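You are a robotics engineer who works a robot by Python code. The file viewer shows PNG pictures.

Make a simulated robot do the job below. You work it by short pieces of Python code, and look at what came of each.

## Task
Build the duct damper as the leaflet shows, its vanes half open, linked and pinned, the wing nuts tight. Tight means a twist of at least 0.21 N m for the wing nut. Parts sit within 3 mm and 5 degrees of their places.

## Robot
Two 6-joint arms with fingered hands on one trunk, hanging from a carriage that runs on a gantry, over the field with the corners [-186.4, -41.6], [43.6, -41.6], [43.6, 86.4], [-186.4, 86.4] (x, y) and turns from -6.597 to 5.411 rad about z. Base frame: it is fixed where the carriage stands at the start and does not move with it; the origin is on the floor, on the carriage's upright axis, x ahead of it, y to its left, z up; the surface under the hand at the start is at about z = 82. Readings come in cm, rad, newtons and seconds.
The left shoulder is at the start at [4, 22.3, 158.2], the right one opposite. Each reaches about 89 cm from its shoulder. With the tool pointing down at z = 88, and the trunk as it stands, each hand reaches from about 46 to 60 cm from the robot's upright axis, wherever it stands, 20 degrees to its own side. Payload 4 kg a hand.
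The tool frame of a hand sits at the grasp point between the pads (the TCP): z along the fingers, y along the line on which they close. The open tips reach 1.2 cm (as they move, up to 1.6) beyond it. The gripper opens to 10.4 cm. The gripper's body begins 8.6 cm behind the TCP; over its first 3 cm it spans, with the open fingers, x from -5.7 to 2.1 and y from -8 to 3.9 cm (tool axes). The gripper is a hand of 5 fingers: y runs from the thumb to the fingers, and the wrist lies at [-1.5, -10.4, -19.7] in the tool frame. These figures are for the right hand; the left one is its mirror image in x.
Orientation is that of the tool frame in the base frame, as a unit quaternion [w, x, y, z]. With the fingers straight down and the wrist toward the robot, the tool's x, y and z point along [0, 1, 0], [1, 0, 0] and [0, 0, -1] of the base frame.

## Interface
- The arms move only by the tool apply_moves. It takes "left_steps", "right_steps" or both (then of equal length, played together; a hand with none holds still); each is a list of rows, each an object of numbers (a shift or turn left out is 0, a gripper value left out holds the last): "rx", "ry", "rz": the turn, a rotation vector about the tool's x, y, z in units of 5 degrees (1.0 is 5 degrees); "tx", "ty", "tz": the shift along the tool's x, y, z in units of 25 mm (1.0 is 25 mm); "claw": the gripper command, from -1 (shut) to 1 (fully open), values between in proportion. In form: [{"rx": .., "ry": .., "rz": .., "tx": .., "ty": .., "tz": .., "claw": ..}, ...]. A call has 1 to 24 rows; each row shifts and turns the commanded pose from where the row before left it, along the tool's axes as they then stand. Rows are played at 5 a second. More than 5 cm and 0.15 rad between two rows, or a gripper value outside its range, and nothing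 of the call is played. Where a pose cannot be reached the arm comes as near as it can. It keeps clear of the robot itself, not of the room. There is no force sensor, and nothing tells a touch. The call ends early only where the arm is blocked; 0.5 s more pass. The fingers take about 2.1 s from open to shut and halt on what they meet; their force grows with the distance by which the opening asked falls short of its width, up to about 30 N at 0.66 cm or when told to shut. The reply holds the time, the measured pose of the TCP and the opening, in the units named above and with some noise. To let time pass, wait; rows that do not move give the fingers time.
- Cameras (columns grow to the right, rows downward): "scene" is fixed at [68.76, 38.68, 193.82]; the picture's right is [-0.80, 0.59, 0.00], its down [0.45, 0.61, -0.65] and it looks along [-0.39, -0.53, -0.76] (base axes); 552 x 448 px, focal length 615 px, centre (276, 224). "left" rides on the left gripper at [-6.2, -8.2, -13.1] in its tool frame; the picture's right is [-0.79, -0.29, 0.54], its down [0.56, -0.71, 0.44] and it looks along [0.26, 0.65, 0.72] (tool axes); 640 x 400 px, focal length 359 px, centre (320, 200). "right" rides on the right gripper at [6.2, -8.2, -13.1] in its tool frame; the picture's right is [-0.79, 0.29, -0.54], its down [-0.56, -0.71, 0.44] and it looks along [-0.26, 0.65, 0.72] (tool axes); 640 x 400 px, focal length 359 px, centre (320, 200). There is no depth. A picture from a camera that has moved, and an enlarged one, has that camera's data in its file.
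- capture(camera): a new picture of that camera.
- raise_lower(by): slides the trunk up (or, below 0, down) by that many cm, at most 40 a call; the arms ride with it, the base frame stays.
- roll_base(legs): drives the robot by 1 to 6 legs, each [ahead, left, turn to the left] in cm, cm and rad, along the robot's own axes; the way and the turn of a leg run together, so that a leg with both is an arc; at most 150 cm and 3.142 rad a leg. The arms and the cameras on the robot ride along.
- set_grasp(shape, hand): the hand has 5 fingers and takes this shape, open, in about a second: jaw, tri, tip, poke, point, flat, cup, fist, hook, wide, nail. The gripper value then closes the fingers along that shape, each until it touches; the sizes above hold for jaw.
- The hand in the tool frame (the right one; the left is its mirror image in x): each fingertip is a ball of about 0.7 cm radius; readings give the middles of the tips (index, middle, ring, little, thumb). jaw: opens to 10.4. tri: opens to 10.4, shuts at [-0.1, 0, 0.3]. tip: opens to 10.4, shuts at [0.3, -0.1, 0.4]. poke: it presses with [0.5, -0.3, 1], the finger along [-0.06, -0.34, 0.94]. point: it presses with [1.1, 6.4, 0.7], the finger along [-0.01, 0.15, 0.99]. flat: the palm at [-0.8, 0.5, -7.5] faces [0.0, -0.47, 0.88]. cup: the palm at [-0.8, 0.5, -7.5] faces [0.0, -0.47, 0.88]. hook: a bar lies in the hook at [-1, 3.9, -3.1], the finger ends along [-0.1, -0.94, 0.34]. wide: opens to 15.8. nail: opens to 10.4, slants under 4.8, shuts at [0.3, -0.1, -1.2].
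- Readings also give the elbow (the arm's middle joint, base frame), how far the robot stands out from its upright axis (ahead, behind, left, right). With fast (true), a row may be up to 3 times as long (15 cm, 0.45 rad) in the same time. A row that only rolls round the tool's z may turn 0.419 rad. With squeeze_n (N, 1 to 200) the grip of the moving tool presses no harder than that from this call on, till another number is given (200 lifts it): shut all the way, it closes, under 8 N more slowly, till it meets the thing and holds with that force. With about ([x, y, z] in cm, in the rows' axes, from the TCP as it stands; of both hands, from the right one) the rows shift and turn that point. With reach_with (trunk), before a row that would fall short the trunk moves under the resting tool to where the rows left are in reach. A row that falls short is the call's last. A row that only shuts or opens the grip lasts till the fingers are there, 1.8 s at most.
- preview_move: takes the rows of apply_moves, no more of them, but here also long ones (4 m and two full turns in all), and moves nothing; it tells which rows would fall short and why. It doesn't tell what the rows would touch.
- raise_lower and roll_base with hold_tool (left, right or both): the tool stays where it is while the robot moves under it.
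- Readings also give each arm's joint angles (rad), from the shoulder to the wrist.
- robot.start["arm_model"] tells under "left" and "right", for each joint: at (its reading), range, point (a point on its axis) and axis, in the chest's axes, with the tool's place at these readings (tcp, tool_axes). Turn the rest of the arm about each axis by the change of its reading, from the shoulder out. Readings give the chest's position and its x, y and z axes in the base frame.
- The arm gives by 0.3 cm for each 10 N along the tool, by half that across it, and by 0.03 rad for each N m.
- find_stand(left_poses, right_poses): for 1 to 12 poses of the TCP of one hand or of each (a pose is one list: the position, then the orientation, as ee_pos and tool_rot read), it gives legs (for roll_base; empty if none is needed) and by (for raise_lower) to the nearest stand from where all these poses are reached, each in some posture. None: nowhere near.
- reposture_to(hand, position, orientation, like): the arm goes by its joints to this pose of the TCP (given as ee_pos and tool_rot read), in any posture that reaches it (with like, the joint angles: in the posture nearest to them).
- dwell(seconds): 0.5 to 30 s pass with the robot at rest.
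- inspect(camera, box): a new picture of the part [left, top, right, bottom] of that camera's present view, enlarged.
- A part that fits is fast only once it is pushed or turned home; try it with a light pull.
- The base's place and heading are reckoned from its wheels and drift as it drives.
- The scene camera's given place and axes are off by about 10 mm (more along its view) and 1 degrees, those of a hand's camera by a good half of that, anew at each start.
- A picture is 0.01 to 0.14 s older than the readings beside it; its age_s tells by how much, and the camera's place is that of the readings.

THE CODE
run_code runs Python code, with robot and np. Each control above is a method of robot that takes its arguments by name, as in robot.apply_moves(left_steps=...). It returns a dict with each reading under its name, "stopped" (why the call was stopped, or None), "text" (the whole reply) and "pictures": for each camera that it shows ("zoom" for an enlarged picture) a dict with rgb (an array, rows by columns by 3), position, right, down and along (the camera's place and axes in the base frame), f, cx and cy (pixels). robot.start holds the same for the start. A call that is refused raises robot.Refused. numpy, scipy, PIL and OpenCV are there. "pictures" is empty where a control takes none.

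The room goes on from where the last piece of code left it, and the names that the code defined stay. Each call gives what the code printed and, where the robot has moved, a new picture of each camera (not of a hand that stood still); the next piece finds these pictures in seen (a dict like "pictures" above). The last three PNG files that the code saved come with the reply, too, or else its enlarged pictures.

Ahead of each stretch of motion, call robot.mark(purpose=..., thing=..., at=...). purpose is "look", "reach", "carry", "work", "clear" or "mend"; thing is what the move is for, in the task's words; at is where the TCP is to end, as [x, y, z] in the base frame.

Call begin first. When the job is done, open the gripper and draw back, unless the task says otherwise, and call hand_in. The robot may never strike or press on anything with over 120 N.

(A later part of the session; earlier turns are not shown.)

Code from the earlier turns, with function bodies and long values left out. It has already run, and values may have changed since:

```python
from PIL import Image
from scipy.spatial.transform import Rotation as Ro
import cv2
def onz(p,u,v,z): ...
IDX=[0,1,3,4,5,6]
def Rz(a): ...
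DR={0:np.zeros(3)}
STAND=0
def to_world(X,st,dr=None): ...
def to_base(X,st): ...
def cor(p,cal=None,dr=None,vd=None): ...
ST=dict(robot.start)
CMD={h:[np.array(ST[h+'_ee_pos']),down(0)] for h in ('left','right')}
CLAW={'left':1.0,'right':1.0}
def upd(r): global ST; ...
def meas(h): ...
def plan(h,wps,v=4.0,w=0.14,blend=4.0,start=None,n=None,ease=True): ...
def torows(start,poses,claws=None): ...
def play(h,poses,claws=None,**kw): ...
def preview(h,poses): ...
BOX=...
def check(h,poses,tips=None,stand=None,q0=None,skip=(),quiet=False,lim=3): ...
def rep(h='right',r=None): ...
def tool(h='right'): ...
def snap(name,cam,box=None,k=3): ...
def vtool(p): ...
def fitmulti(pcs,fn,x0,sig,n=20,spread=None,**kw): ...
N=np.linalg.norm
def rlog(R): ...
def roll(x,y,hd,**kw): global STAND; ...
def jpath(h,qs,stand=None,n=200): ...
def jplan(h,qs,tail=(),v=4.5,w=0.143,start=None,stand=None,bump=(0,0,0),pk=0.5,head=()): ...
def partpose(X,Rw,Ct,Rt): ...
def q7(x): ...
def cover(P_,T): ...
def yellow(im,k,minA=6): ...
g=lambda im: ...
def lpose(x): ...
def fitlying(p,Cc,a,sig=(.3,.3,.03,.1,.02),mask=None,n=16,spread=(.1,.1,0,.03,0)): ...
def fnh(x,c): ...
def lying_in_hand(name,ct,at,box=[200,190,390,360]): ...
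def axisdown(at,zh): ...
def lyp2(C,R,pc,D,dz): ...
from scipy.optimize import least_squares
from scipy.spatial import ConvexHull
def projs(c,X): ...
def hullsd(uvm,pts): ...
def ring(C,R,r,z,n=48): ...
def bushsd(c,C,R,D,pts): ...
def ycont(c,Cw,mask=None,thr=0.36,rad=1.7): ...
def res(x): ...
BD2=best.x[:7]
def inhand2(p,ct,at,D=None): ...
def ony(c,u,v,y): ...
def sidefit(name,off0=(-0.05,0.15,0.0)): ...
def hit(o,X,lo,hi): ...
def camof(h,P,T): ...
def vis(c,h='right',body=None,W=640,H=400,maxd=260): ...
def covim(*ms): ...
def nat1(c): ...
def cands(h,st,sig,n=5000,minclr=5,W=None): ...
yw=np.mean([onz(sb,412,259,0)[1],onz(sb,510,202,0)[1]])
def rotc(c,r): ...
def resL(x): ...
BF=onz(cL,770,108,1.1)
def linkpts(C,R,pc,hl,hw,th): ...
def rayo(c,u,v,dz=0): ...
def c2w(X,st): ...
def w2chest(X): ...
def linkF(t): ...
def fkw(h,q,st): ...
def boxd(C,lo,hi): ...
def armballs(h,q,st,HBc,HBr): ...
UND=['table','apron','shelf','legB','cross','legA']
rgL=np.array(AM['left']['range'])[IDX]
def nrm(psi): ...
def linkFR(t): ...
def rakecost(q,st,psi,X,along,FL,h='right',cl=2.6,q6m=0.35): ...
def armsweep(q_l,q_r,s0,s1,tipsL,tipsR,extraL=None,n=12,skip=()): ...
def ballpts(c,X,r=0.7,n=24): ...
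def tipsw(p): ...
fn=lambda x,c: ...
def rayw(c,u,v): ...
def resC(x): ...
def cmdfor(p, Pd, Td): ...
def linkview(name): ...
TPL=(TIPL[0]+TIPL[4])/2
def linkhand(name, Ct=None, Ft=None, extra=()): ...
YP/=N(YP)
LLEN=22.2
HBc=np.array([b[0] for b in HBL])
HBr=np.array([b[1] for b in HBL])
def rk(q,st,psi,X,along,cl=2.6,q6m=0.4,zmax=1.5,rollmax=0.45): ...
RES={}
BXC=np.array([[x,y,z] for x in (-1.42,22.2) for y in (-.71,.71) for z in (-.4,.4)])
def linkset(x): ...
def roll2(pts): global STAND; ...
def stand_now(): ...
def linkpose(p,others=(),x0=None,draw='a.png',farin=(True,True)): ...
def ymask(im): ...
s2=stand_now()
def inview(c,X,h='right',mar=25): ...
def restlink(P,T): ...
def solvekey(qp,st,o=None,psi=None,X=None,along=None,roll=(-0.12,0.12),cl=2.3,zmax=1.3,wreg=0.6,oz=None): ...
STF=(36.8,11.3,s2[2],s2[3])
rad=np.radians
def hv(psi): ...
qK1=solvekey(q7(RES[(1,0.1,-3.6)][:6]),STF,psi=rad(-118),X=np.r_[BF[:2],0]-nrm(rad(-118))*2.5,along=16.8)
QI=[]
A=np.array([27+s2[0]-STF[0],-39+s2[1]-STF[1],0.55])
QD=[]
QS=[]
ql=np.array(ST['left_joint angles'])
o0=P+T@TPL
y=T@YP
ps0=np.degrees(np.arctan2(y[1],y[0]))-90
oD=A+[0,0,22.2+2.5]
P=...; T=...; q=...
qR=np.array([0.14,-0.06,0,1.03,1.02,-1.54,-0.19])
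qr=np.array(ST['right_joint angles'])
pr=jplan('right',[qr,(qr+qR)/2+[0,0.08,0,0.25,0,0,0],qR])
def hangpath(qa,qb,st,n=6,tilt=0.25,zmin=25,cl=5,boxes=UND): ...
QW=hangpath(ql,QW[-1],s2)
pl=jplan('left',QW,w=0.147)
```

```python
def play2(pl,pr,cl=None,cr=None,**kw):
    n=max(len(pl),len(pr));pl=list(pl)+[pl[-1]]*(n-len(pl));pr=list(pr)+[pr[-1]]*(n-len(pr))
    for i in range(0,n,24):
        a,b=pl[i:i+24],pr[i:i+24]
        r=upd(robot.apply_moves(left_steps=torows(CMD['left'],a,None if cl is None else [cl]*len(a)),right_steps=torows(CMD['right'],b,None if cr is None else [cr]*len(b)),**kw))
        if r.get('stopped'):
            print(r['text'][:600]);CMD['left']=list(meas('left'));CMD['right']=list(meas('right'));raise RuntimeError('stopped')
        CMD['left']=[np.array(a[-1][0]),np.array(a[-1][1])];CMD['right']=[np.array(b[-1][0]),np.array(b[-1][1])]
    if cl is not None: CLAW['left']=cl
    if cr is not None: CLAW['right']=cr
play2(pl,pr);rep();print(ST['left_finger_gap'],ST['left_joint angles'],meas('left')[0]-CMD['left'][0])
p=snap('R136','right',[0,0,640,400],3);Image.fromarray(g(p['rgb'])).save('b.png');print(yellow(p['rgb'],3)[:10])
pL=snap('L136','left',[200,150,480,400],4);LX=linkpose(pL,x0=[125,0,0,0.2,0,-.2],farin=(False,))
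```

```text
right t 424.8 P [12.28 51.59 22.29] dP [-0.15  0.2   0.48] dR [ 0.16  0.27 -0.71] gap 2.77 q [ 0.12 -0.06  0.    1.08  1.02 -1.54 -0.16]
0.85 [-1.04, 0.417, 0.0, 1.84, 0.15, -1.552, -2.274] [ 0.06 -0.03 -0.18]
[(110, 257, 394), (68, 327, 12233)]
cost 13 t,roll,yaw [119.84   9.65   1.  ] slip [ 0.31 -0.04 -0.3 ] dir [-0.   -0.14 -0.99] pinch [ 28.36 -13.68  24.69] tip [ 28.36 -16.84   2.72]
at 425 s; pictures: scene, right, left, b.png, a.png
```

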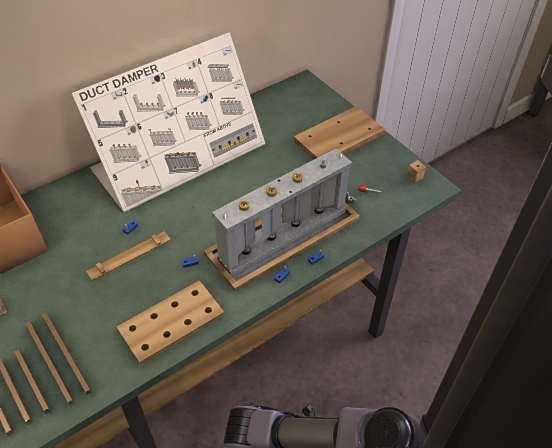

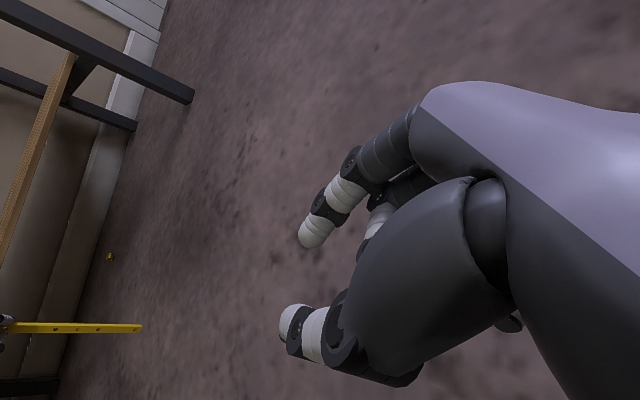

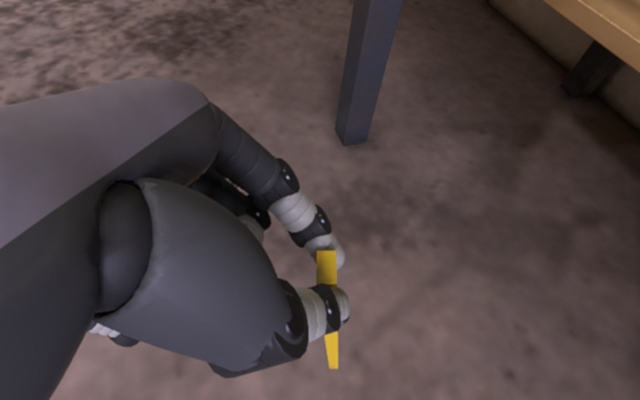

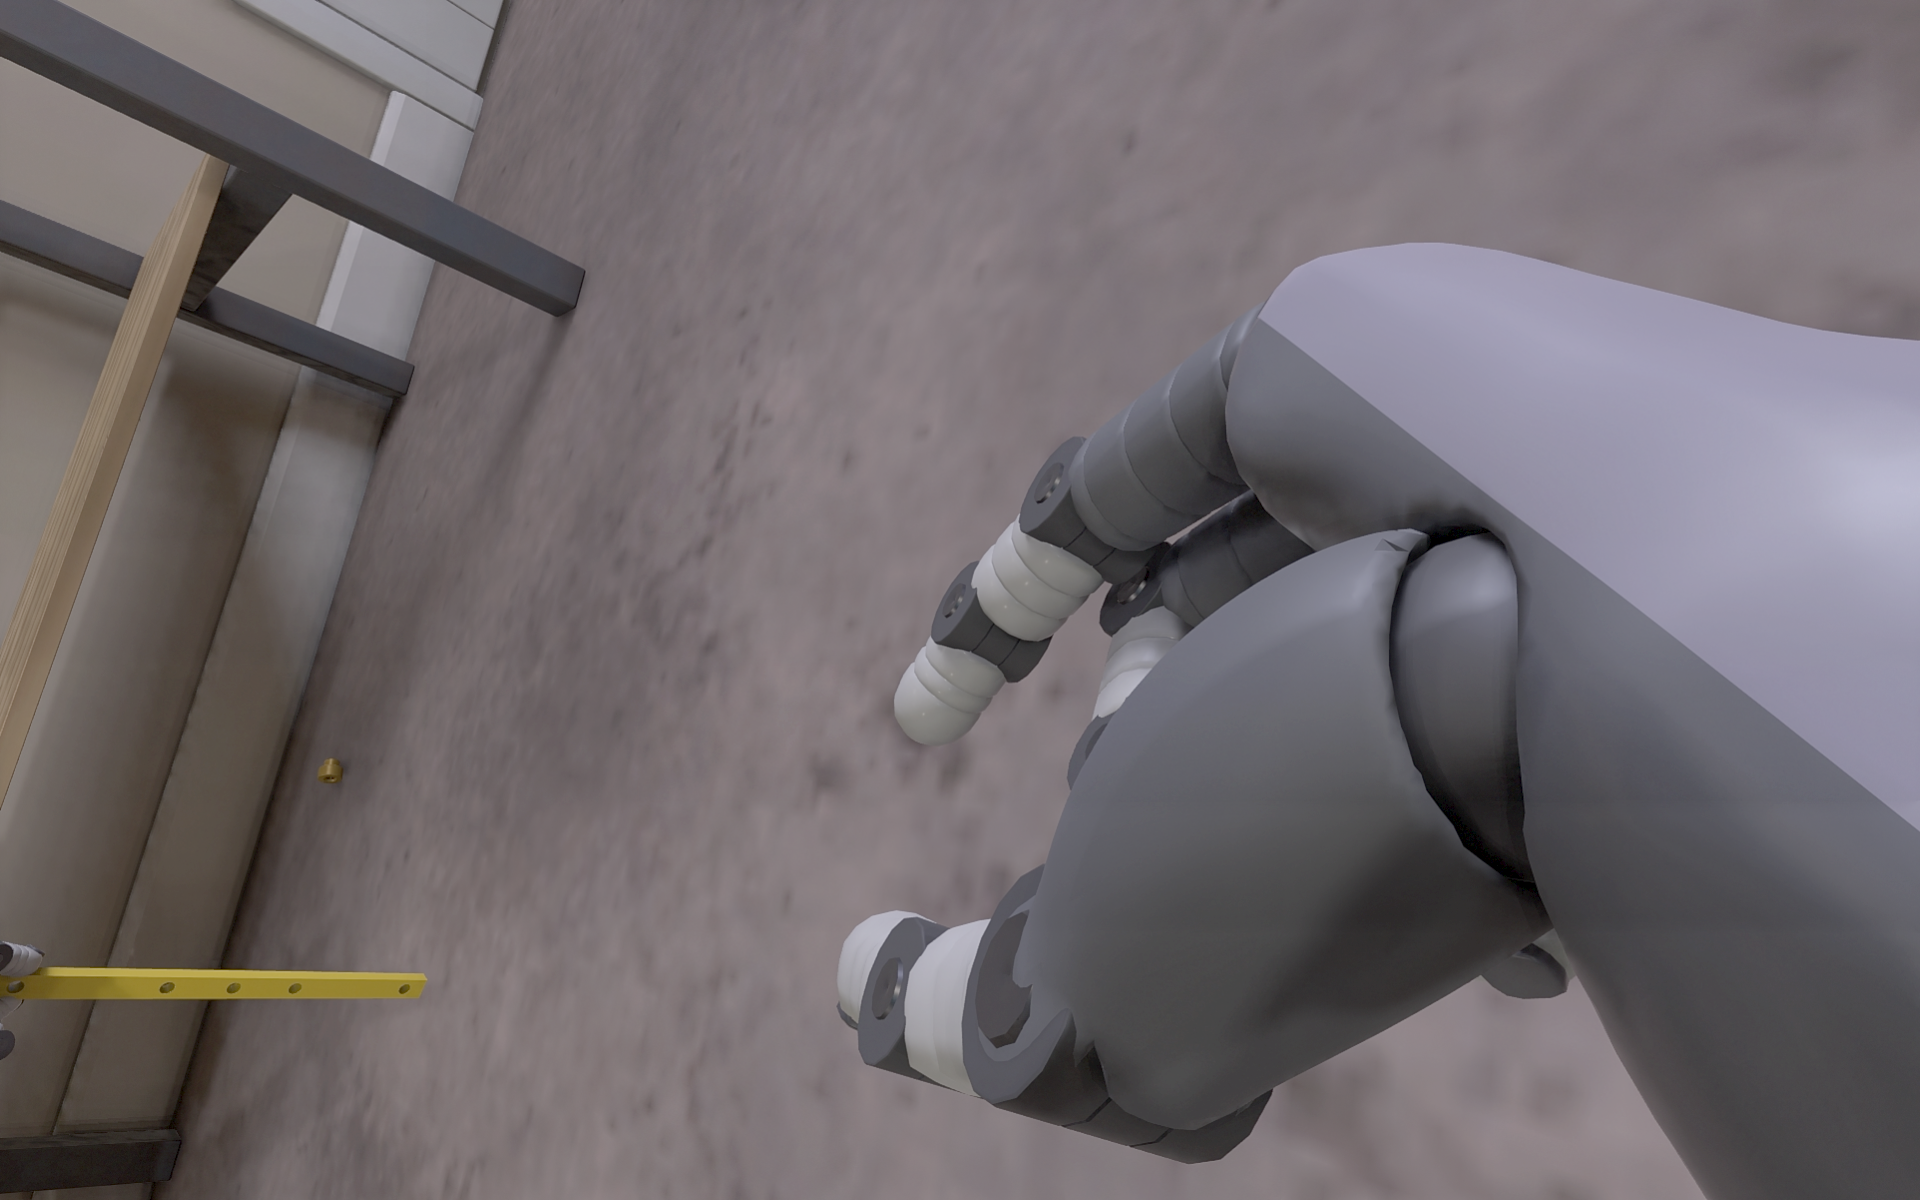

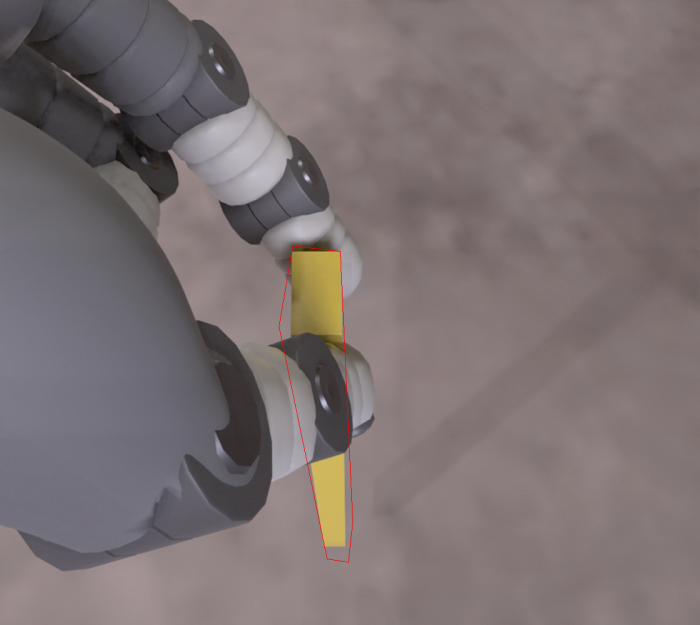

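```python
c0=cor(p);print(c0['position'])
for n,(u,v) in dict(bush=(331,771),A1=(585,270),A2=(576,308),A3=(557,316),sk1=(474,130),sk2=(320,640),sk3=(222,960),backA=(414,366),backA2=(406,394),backB=(180,1130),backB2=(170,1180)).items(): print(n,onz(c0,u,v,1.09 if n=='bush' else 0))
def resR(x):
    c=rotc(c0,x);r=[(onz(c,u,v,0)[1]-yw)/1.0 for u,v in ((474,130),(320,640),(222,960))]
    r+=list((onz(c,576,308,0)[:2]-[-27.74,-29.7])/0.5)+list((onz(c,585,270,0)[:2]-[-31.1,-29.6])/0.5)
    return np.r_[r,x/0.004]
r_=least_squares(resR,np.zeros(3));print(np.degrees(r_.x),r_.fun.round(1));cR=rotc(c0,r_.x)
print('bush',onz(cR,331,771,1.09),'shelf',ony(cR,227,162,-39.3),ony(cR,211,156,-39.3))
z=snap('R136z','right',[80,232,140,282],6);cz=rotc(cor(z),r_.x);B0=onz(cR,331,771,1.09);pts=ycont(cz,B0,thr=0.3)
fb=lambda x:bushsd(cz,*lpose([x[0],x[1],1.09,x[2],0]),BD2,pts)
rb=min((least_squares(fb,[B0[0],B0[1],h],loss='soft_l1',f_scale=0.7) for h in np.radians([150,180,200,220,250])),key=lambda r:r.cost);print(rb.x[:2],np.degrees(rb.x[2]),np.median(abs(rb.fun)))
Image.fromarray(cv2.resize(g(z['rgb']),None,fx=2,fy=2,interpolation=cv2.INTER_CUBIC)).save('a.png')
zl=snap('R136l','right',[0,300,160,360],6);Image.fromarray(g(zl['rgb'])).save('b.png')
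```

```text
[12.14 63.23 33.64]
bush [ 16.85 -57.51   1.09]
A1 [-31.47 -29.86   0.  ]
A2 [-27.57 -29.55   0.  ]
A3 [-27.76 -33.63   0.  ]
sk1 [-66.43 -81.53   0.  ]
sk2 [  3.06 -80.77   0.  ]
sk3 [ 39.73 -80.94   0.  ]
backA [-31.31 -76.11   0.  ]
backA2 [-27.58 -75.9    0.  ]
backB [ 56.32 -77.11   0.  ]
backB2 [ 60.59 -75.19   0.  ]
[-0.02 -0.07  0.01] [-0.1  0.3 -0.   0.5  0.4 -0.6 -0.4 -0.1 -0.3  0. ]
bush [ 16.91 -57.69   1.09] shelf [-29.96 -39.3   26.24] [-29.84 -39.3   27.32]
[ 17.24 -57.59] 205.06323286902966 0.315094985044567
at 425 s; pictures: a.png, b.png
```

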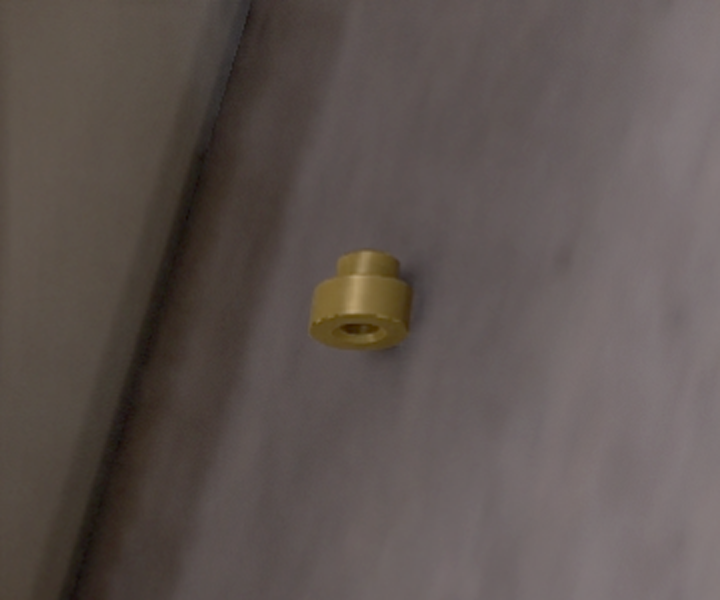

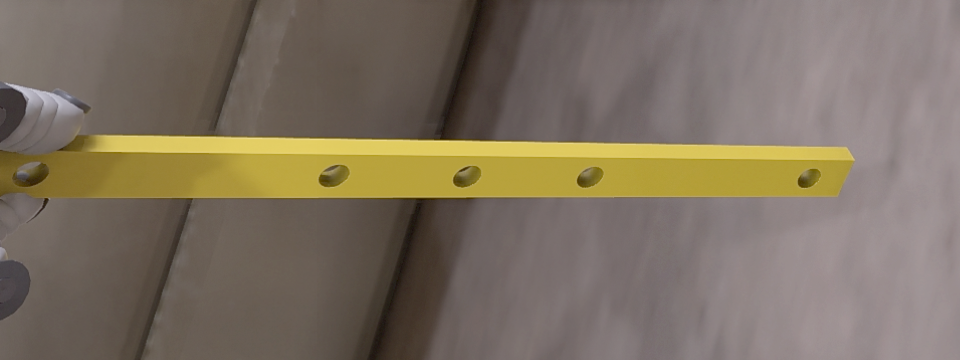

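```python
BF=np.array([17.24,-57.6,1.09]);P,Tt=vtool(pL);cl_=cor(pL);czl=rotc(cor(zl),r_.x);k=pL['rgb'].shape[1]/700
def resK(x):
    o,F=linkset(x[:6]);W=lambda X:P+(o+np.atleast_2d(X)@F.T)@Tt.T
    r=list((projs(czl,W([[h-0.1,0,-0.4] for h in (0,7,10.5,14,21)])+x[6:9])-[(31,173),(334,175),(467,176),(590,177),(809,178)]).ravel()/1.5)
    r+=list((projs(cl_,W([[-1.42,.71,-.4],[-1.42,.71,.4],[-1.42,-.71,-.4],[-1.42,-.71,.4],[22.2,-.71,-.4],[22.2,-.71,.4]]))-np.array([(292,251),(340,251),(292,335),(342,335),(326,546),(345,546)])*k).ravel()/1.5)
    return np.r_[r,x[6:9]/0.4,x[4]/0.05]
rk_=least_squares(resK,[120,0,0,0.2,0,-.2,0,0,0]);x=rk_.x;o,F=linkset(x[:6]);print(x,rk_.fun.round(1),'dir',Tt@F[:,0],'tip',P+Tt@(o+22.2*F[:,0]),'pinch',P+Tt@o,pL['tips'][[0,4]])
```

```text
[120.34   1.6    2.25   0.42   0.    -0.21  -0.11   0.48   0.29] [ 0.4 -2.9  0.2 -0.6  0.2  0.3 -0.2  1.1 -0.7  3.   0.4  1.3  0.   0.6 -0.6 -1.  -0.3 -1.6 -0.5  1.   1.7  1.  -0.3  1.2  0.7  0.1] dir [ 0.02 -0.14 -0.99] tip [ 28.87 -16.88   2.61] pinch [ 28.34 -13.78  24.59] [[-0.56  1.09  0.28]
 [ 0.04 -1.08  0.34]]
at 425 s; pictures: none, as the robot has not moved
```

```python
A=np.array([28.9,-16.6,0.3]);q=np.array(ST['left_joint angles']);QD2=[q]
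for sl,qs_ in ((74,QD[2]),(58,(QD[2]+QD[1])/2),(42,QD[1]),(24,QD[0]),(9,QI[-1])):
    oo=A+22.7*(-hv(rad(-106))*np.cos(rad(sl))+[0,0,np.sin(rad(sl))]);q=solvekey(qs_,s2,o=to_base(oo,STAND),psi=rad(-106),cl=3,roll=(-0.04,0.06));QD2.append(q)
def qposes(QS_,st=None,n=None,v=3.0):
    # commanded poses that end at the model pose of the last joints, offset as the arm now stands
    ps=jpath('left',QS_,st,n=30);P0,T0=CMD['left'];Pm,Tm=meas('left');dP=P0-Pm;dT=T0@Tm.T;e0=Pm-ps[0][0];eT=rlog(Tm@ps[0][1].T)
    w=[(a+dP+e0*(1-s),dT@Ro.from_rotvec(eT*(1-s)).as_matrix()@b) for (a,b),s in zip(ps,np.linspace(0,1,len(ps)))][1:]
    return plan('left',w,v=v,blend=0,n=n)
ps=qposes(QD2,v=2.8);check('left',ps);t=preview('left',ps);print(t[:60],np.array([a for a,b in ps]).round(1).tolist(),meas('left')[0]-jpath('left',QD2)[0][0])
```

```text
err 0.00 [-0.98  0.34  0.    1.79  0.21 -1.55 -2.37] o [ 30.7 -10.8  22.1] tip [ 30.6 -16.    0.6] psi -106 roll 0.06 clr 14.8(table) fl 21.3 lean 30
err 0.00 [-0.94  0.25  0.    1.78  0.24 -1.55 -2.5 ] o [32.3 -5.2 19.6] tip [ 30.3 -16.5   0.6] psi -106 roll 0.06 clr 18.1(table) fl 18.7 lean 21
err 0.00 [-0.85  0.17  0.    1.67  0.29 -1.5  -2.63] o [33.7 -0.6 15.5] tip [ 29.9 -16.6   0.6] psi -106 roll 0.05 clr 21.5(table) fl 14.7 lean 12
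err 0.00 [-0.71  0.1   0.    1.41  0.32 -1.39 -2.76] o [34.8  3.1  9.5] tip [ 29.6 -16.5   0.6] psi -106 roll 0.05 clr 24.9(table) fl 8.7 lean 5
err 0.00 [-0.52  0.07  0.    1.05  0.34 -1.24 -2.86] o [35.2  4.8  3.9] tip [ 29.4 -16.4   0.6] psi -106 roll 0.06 clr 27.1(table) fl 3.0 lean 3
rows 13 ikerr 0.00 maxdq 0.14 qend [-0.53  0.07  0.    1.07  0.34 -1.25 -2.85] min|q6| 1.25 margin 0.13(j1) []
every row is in reach
left fingertips at the last pose, as n [[29.1, -12.8, 24.4], [30.3, -11.0, 22.9], [31.2, -8.8, 21.7], [31.9, -6.5, 20.7], [32.4, -4.1, 19.6], [32.9, -2.1, 18.1], [33.5, -0.3, 16.2], [33.9, 1.3, 14.2], [34.4, 2.7, 12.0], [34.7, 3.8, 9.6], [34.9, 4.8, 7.2], [35.1, 5.3, 5.3], [35.1, 5.2, 4.4]] [ 0.01 -0.1   0.08]
at 425 s; pictures: scene
```

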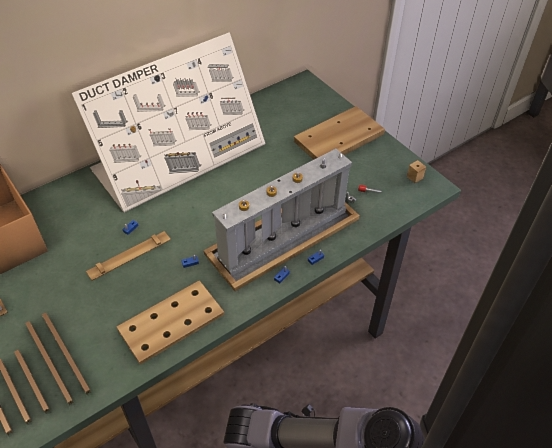

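```python
ql=np.array(ST['left_joint angles']);P,T=meas('left');o0=P+T@TPL;print(o0);QD2=[ql];bk=-hv(rad(-106))
def leanof(T): return np.degrees(np.arctan2(*((T.T@np.array([0,0,-1.]))@linkF(0)[:,[2,0]]*[-1,1])))%360-90
def toolat(o,psi,lean,roll=0.0):
    y=hv(psi+np.pi/2)*np.sqrt(1-roll**2)+[0,0,roll];dn=np.array([0,0,-1.])+y*y[2];dn/=N(dn);Rw=np.c_[dn,y,np.cross(dn,y)];return partpose(o,Rw,TPL,linkF(90+lean))
print(leanof(T));wp=[]
for x_,z_,ln in ((0.3,23.1,38),(4,22.55,38),(8,22.05,37),(12,20.8,34),(17,18.0,27),(21.5,13.5,18),(24,8.5,10),(24,3.9,4)):
    wp.append(toolat(np.r_[(o0+bk*x_)[:2],z_],rad(-107),ln,0.04))
P0,T0=CMD['left'];wp=[(a+P0-P,T0@T.T@b) for a,b in wp]
ps=plan('left',wp,v=2.6,blend=1.5);check('left',ps);t=preview('left',ps);print(t[:60],np.array([a for a,b in ps]).round(1).tolist())
```

```text
[ 28.36 -14.15  25.07]
37.5134007925173
rows 16 ikerr 0.00 maxdq 0.12 qend [-0.52 -0.01  0.    1.1   0.22 -1.26 -2.79] min|q6| 1.26 margin 0.16(j1) []
every row is in reach
left fingertips at the last pose, as n [[28.4, -13.4, 24.0], [29.0, -11.4, 23.0], [29.6, -9.1, 22.7], [30.3, -6.8, 22.4], [30.9, -4.5, 21.8], [31.6, -2.2, 21.1], [32.2, -0.2, 20.0], [32.8, 1.9, 18.8], [33.3, 3.7, 17.3], [33.8, 5.4, 15.6], [34.2, 7.0, 13.8], [34.5, 8.1, 11.7], [34.8, 9.1, 9.5], [34.9, 9.4, 7.1], [34.9, 9.4, 5.3], [34.9, 9.4, 4.4]]
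at 425 s; pictures: scene
```

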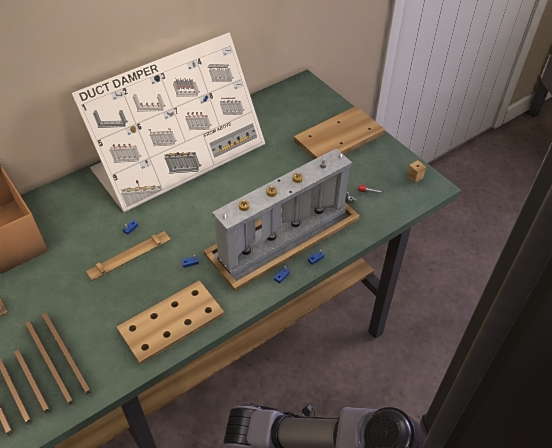

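```python
play('left',ps[:8]);print(ST['left_finger_gap'],ST['left_fingertips'])
pL=snap('L137','left',[200,150,520,400],4);zl=snap('R137l','right',[0,290,200,370],6)
LX=linkpose(pL,[zl],x0=[80,0,0,0.3,0,-.2],farin=(True,False))
```

```text
0.86 [[-0.56, 1.09, 0.28], [1.02, -0.19, -5.87], [2.68, -0.44, -6.49], [4.26, -0.72, -7.11], [0.04, -1.08, 0.34]]
cost 31 t,roll,yaw [82.37  0.56  2.3 ] slip [ 0.03 -0.11 -0.16] dir [-0.1  -0.58 -0.81] pinch [32.71  1.76 18.26] tip [ 30.5  -11.12   0.32]
at 427 s; pictures: scene, left, a.png
```

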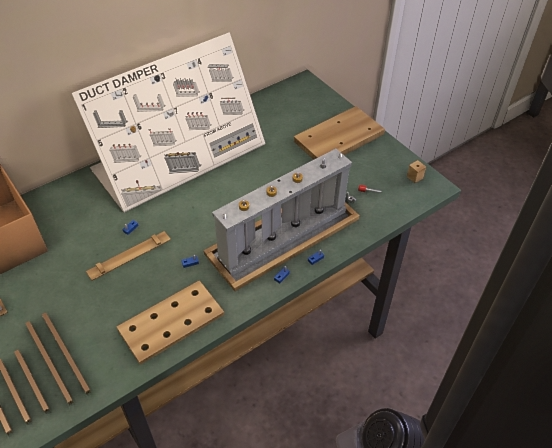

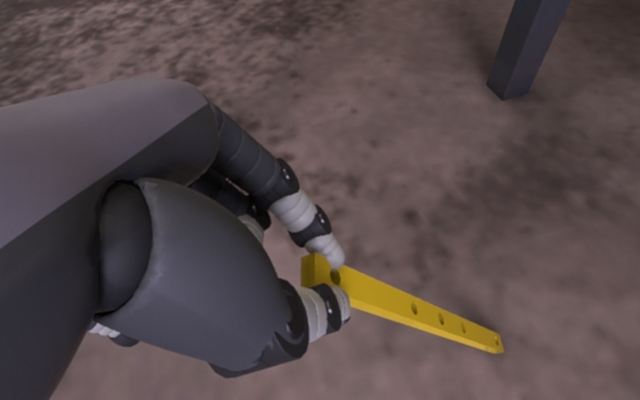

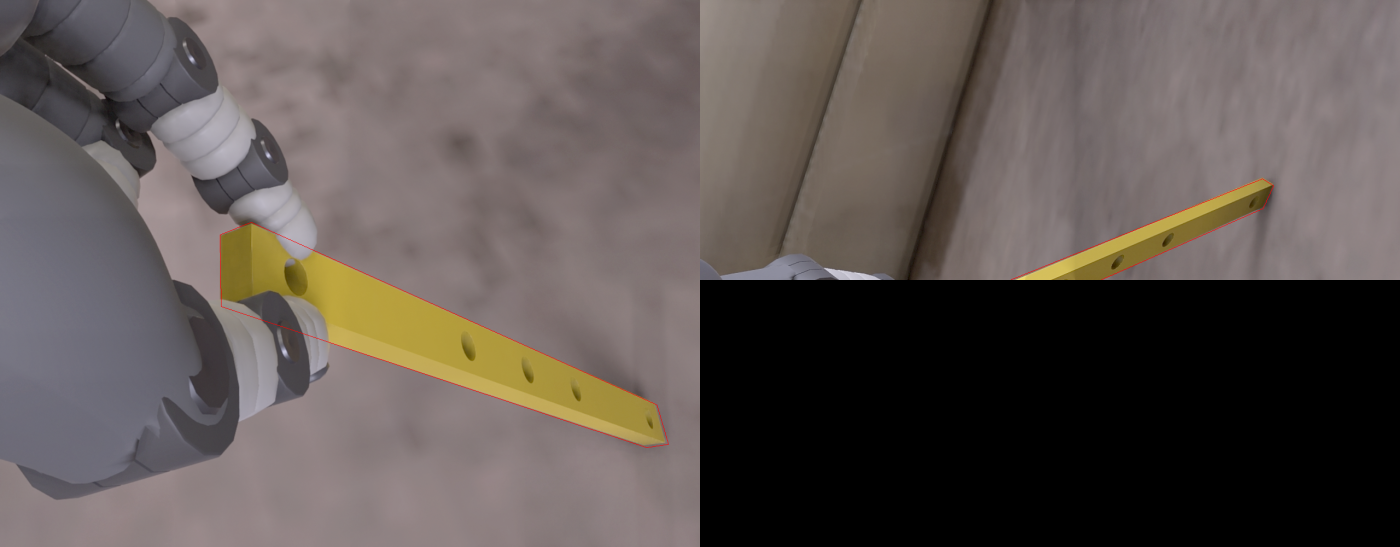

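```python
play('left',ps[8:]);print(ST['left_finger_gap'],ST['left_fingertips'],ST['left_joint angles'])
pL=snap('L138','left',[200,120,640,400],3);LX=linkpose(pL,x0=[12,0,2,0.05,0,-.16],farin=(False,))
print(armsweep(np.array(ST['left_joint angles']),np.array(ST['right_joint angles']),stand_now(),(37.2,11.3,s2[2],s2[3]),ST['left_fingertips'],ST['right_fingertips'],skip=('floor',)))
sv=snap('S138','scene',[250,250,552,448],3);Image.fromarray(g(sv['rgb'])).save('b.png')
```

```text
0.84 [[-0.56, 1.09, 0.28], [1.02, -0.19, -5.87], [2.68, -0.44, -6.49], [4.26, -0.72, -7.11], [0.04, -1.08, 0.34]] [-0.522, -0.017, 0.0, 1.094, 0.216, -1.243, -2.801]
cost 19 t,roll,yaw [ -9.21 -22.36  -7.7 ] slip [ 1.58 -0.04 -0.28] dir [-0.41 -0.88  0.24] pinch [34.16  7.87  4.13] tip [ 24.99 -11.6    9.56]
code277:21: RuntimeWarning: invalid value encountered in cast
  im=g(c['rgb']).copy();uv=projs(c,corners(x));cv2.polylines(im,[uv[ConvexHull(uv).vertices].round().astype(np.int32)],True,(255,0,0),1);ims.append(cv2.resize(im,None,fx=700/max(im.shape),fy=700/max(im.shape),interpolation=cv2.INTER_AREA))
[(3.9, 'table', 'left', 'upper', np.float64(1.0)), (5.1, 'crate', 'right', 'wrist', np.float64(0.0)), (6.1, 'table', 'left', 'upper', np.float64(0.9))]
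at 429 s; pictures: scene, left, a.png, b.png
```

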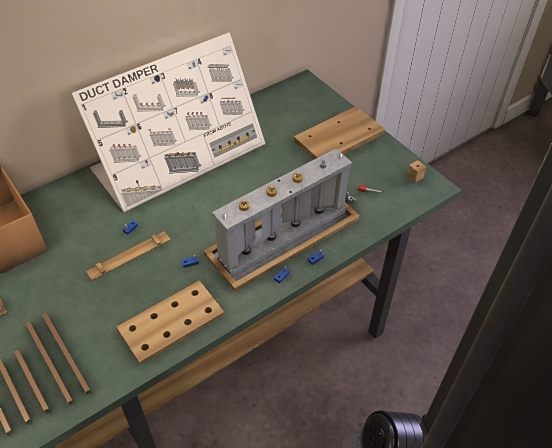

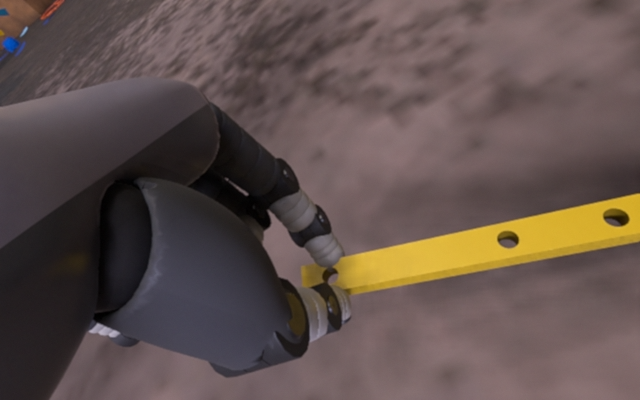

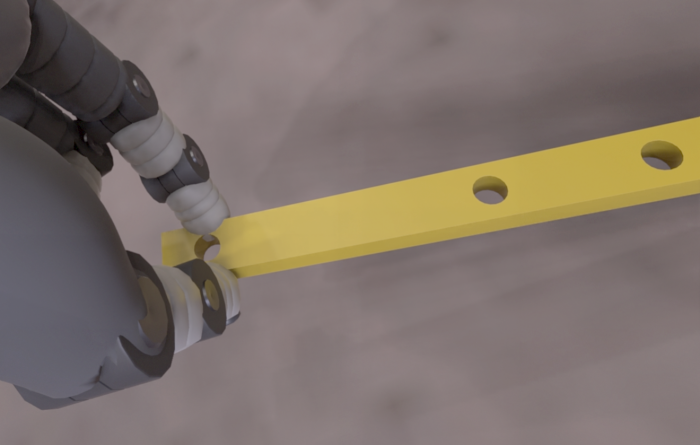

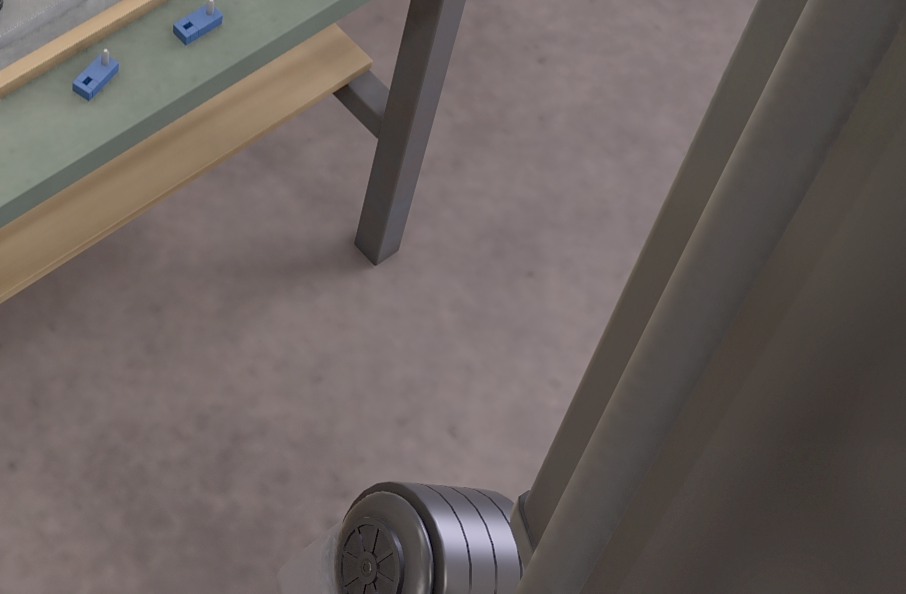

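```python
roll(37.2,11.3,stand_now()[2]);print(ST['left_finger_gap'],ST['left_fingertips'],ST['stands out'],ST.get('stopped'))
p=snap('R139','right',[0,0,320,400],4);Image.fromarray(g(p['rgb'])).save('a.png');print(yellow(p['rgb'],4)[:10])
sv=snap('S139','scene',[150,250,450,448],3);Image.fromarray(g(sv['rgb'])).save('b.png')
```

```text
stand 9 [37.04 11.28 -3.6  82.82] [36.96, 11.5, 2.687]
0.84 [[-0.56, 1.09, 0.28], [1.02, -0.19, -5.87], [2.68, -0.44, -6.49], [4.26, -0.72, -7.11], [0.04, -1.08, 0.34]] [43.1, 17.3, 36.4, 28.2] None
[(137, 270, 1070), (169, 364, 9173)]
at 431 s; pictures: scene, right, left, a.png, b.png
```

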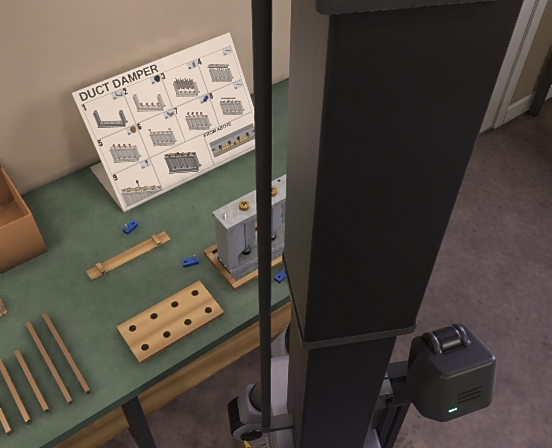

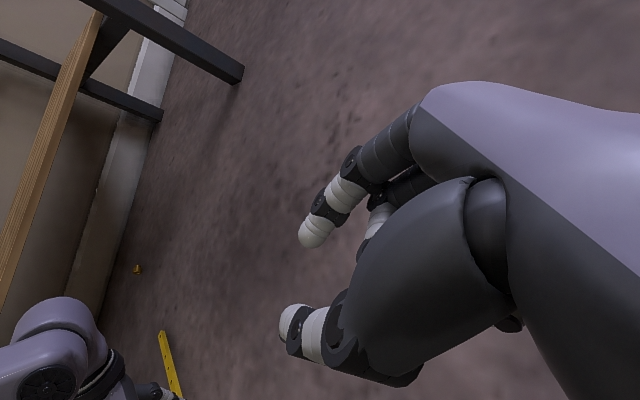

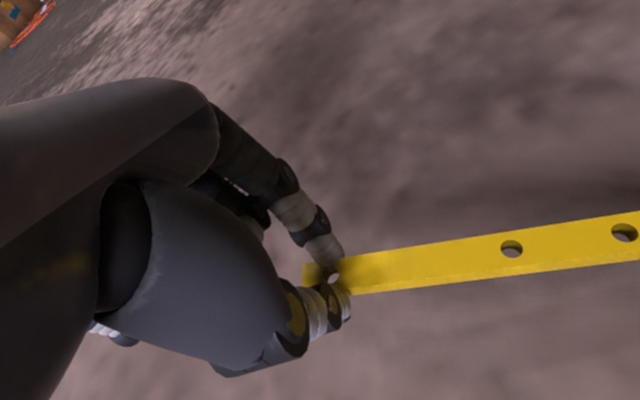

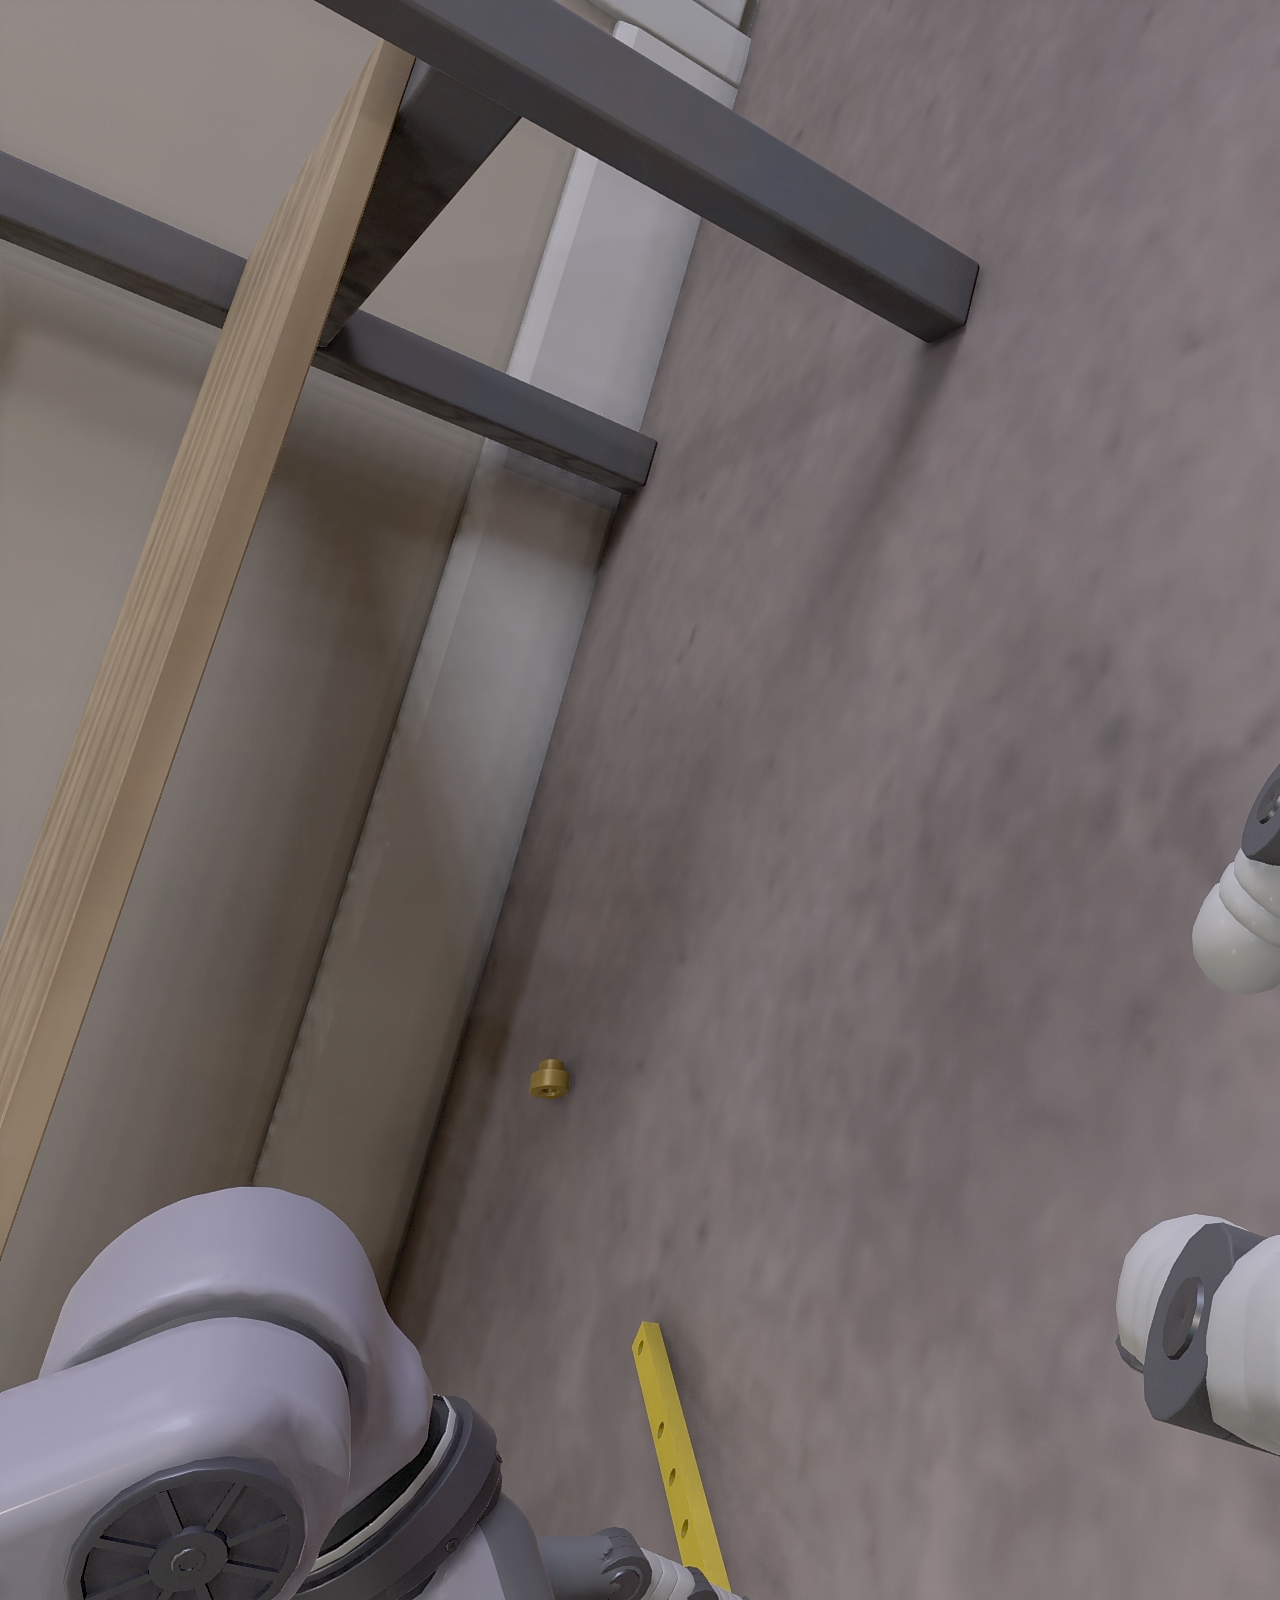

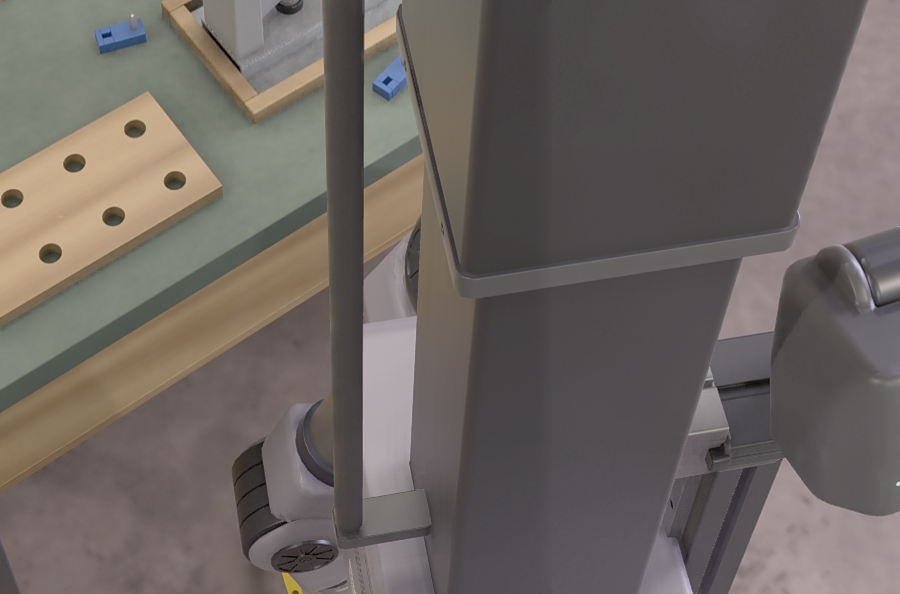

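```python
c0=cor(p)
def resR(x):
    c=rotc(c0,x[:3]);c['position']=c0['position']+np.r_[x[3:5],0];r=[(onz(c,u,v,0)[1]-yw)/1.0 for u,v in ((735,108),(598,572),(470,1015))]
    r+=list((onz(c,965,324,0)[:2]-[-27.65,-29.6])/0.3)+list((onz(c,979,264,0)[:2]-[-31.4,-29.75])/0.3)
    return np.r_[r,x[:3]/0.003,x[3:5]/0.4]
r_=least_squares(resR,np.zeros(5));print(np.degrees(r_.x[:3]),r_.x[3:],r_.fun.round(1))
def floorview(name,B0,h0,psi0,box=(90,230,250,400),gam=True):
    pr_=snap(name,'right',list(box),5);c=cor(pr_);P,T=tool('left');o=to_world(P+T@TPL,STAND);y=Rz(DR[STAND][2])@T@YP
    def lp(x):
        oo=o+x[2:5];s=(oo[2]-0.45-x[1])/22.25;a=hv(x[0])*np.sqrt(1-s*s)-[0,0,s];yy=y-a*(y@a);yy/=N(yy);return oo,np.c_[a,yy,np.cross(a,yy)]
    def fn(x,cc):
        oo,R=lp(x);return linkpts(oo+R@[10.43,0,0.4],R,cc,11.82,0.71,0.8)
    x,q,sd=fitmulti([c],fn,[psi0,0,0,0,0],[.15,.03,.3,.3,.15],n=40,spread=[.04,0,.15,.15,.05],gmin=0.01,ws=(16,10,6,4,3));oo,R=lp(x);tip=oo+22.25*R[:,0]
    im=g(c['rgb']).copy()
    for u,v in projs(c,fn(x,c)[0]): cv2.circle(im,(int(round(u)),int(round(v))),1,(255,0,0),-1)
    out=dict(o=oo,R=R,tip=tip,psi=x[0],off=x[2:5],hand=np.degrees(np.arctan2(y[1],y[0]))-90)
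    print('link q %.2f psi %.1f (hand %.1f)'%(q,np.degrees(x[0]),out['hand']),'off',x[2:5],'pinch',oo,'tip',tip,'gap',ST['left_finger_gap'])
    try:
        m=ymask(c['rgb']).astype(np.uint8);lm=np.zeros_like(m);uv=projs(c,oo+(BXC+np.sign(BXC)*0.12)@R.T);cv2.fillPoly(lm,[uv[ConvexHull(uv).vertices].round().astype(np.int32)],1)
        hsv=cv2.cvtColor(c['rgb'],cv2.COLOR_RGB2HSV);m=cv2.morphologyEx(m*(1-lm)*(hsv[...,1]>140),cv2.MORPH_OPEN,np.ones((5,5)));n,lab,st_,cen=cv2.connectedComponentsWithStats(m.astype(np.uint8))
        cand=[(N(onz(c,*cc,1.09)-B0),cc) for cc,s_ in zip(cen[1:],st_[1:]) if s_[4]>300];cc=min(cand,key=lambda a:a[0])[1];B1=onz(c,*cc,1.09)
        lm2=cv2.dilate(lm,np.ones((7,7)));pts=ycont(c,B1,thr=0.3,mask=lambda q_:(lm2[q_[:,1].clip(0,lm.shape[0]-1).astype(int),q_[:,0].clip(0,lm.shape[1]-1).astype(int)]>0)|(np.linalg.norm(q_-cc,axis=1)>50))
        fb=lambda x:bushsd(c,*lpose([x[0],x[1],1.09,x[2],0]),BD2,pts)
        rb=min((least_squares(fb,[B1[0],B1[1],h0+d],loss='soft_l1',f_scale=0.7) for d in (-.9,-.45,0,.45,.9)),key=lambda r:r.cost);B=np.r_[rb.x[:2],1.09];out.update(B=B,h=rb.x[2])
        print('bush',B,'spigot hd %.0f res %.2f'%(np.degrees(rb.x[2]),np.median(abs(rb.fun))),'in link frame (along, to thumb side, up)',(R.T@(B-oo))*[1,-1,1])
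    except Exception as e: print('bush not fitted',e)
    Image.fromarray(im).save('a.png');return out
FV=floorview('R140',BF,rad(205),rad(-108))
```

```text
[-0.02 -0.03  0.01] [0.11 0.17] [ 0.6  0.1  0.3 -0.1 -0.4 -0.1 -0.2 -0.1 -0.2  0.   0.3  0.4]
link q 0.75 psi -107.4 (hand -107.0) off [-0.04  0.1  -0.03] pinch [ 33.94 -15.73   3.83] tip [ 27.37 -36.72   0.45] gap 0.84
bush [ 17.19 -57.56   1.09] spigot hd 205 res 0.42 in link frame (along, to thumb side, up) [44.82  3.35  4.24]
at 431 s; pictures: a.png
```

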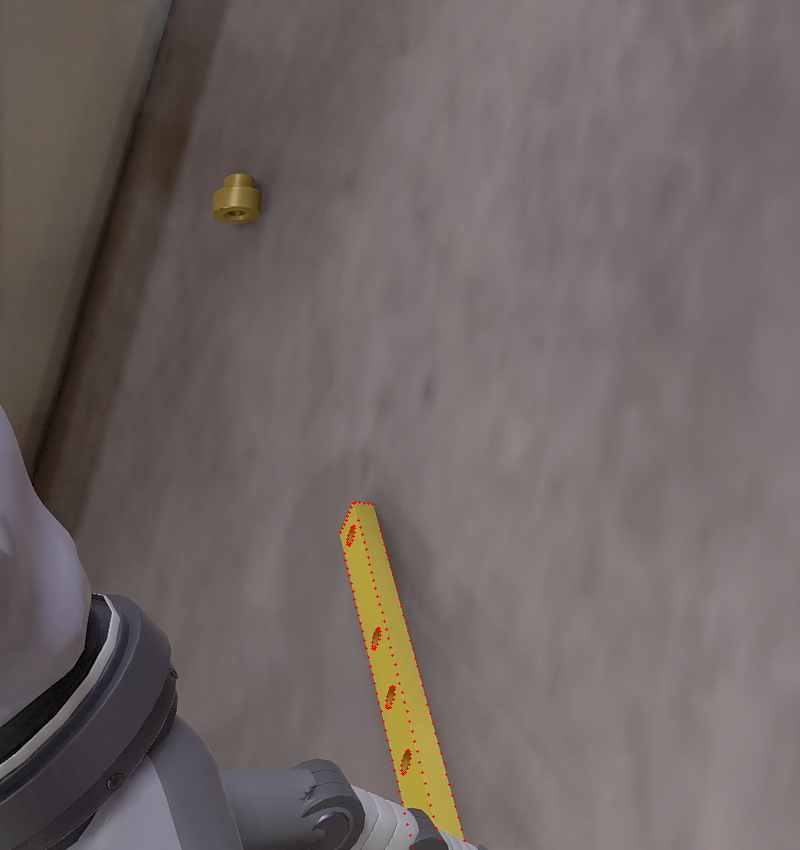

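```python
BF=np.array([17.2,-57.58,1.09]);STF=stand_now();tb=lambda X:to_base(np.array(X,float),STAND)
qK1=solvekey(qK1,STF,psi=rad(-118),X=tb(np.r_[BF[:2],0]-nrm(rad(-118))*2.6),along=17.0);q=qK1;QI=[]
for tipxy,ps_ in (((21.3,-55),-116),((24.6,-46),-112)):
    q=solvekey(q,STF,psi=rad(ps_),X=tb(np.r_[tipxy,0]),along=22.2,oz=3.6,cl=3,roll=(-0.1,0.08));QI.append(q)
ps=qposes([np.array(ST['left_joint angles']),QI[1],QI[0]],v=2.6);check('left',ps,skip=('floor',));t=preview('left',ps);print(t[:60])
if t.startswith('every'):
    play('left',ps);print(ST['left_joint angles'],stand_now());FV=floorview('R141',BF,rad(205),rad(-116))
```

```text
err 0.00 [-0.37  0.28  0.    0.42  0.09 -0.62 -2.76] o [ 27.4 -44.1   3.5] tip [ 17.1 -63.5   0.6] psi -117 roll -0.08 clr 2.3(shelf) fl 2.7 lean 28
err 0.00 [-0.44  0.15  0.    0.68 -0.03 -0.97 -2.68] o [ 31.  -35.4   3.6] tip [ 21.3 -55.2   0.6] psi -117 roll 0.08 clr 3.1(table) fl 2.7 lean 24
err 0.00 [-0.49  0.05  0.    0.91  0.03 -1.15 -2.69] o [ 32.9 -25.8   3.6] tip [ 24.7 -46.2   0.6] psi -113 roll 0.08 clr 3.6(table) fl 2.7 lean 17
rows 10 ikerr 0.01 maxdq 0.05 qend [-0.44  0.15  0.    0.69 -0.02 -0.99 -2.68] min|q6| 0.99 margin 0.23(j7) []
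every row is in reach
left fingertips at the last pose, as n
[-0.422, 0.15, 0.0, 0.649, -0.028, -0.955, -2.677] (37.04, 11.3, -3.59732415262318, 82.83)
link q 0.93 psi -114.4 (hand -116.3) off [ 0.09  0.09 -0.12] pinch [ 30.9  -35.16   3.35] tip [ 21.8  -55.26   0.45] gap 0.78
bush [ 17.26 -57.69   1.09] spigot hd 205 res 0.36 in link frame (along, to thumb side, up) [26.22  3.02  1.42]
at 434 s; pictures: scene, left, a.png
```

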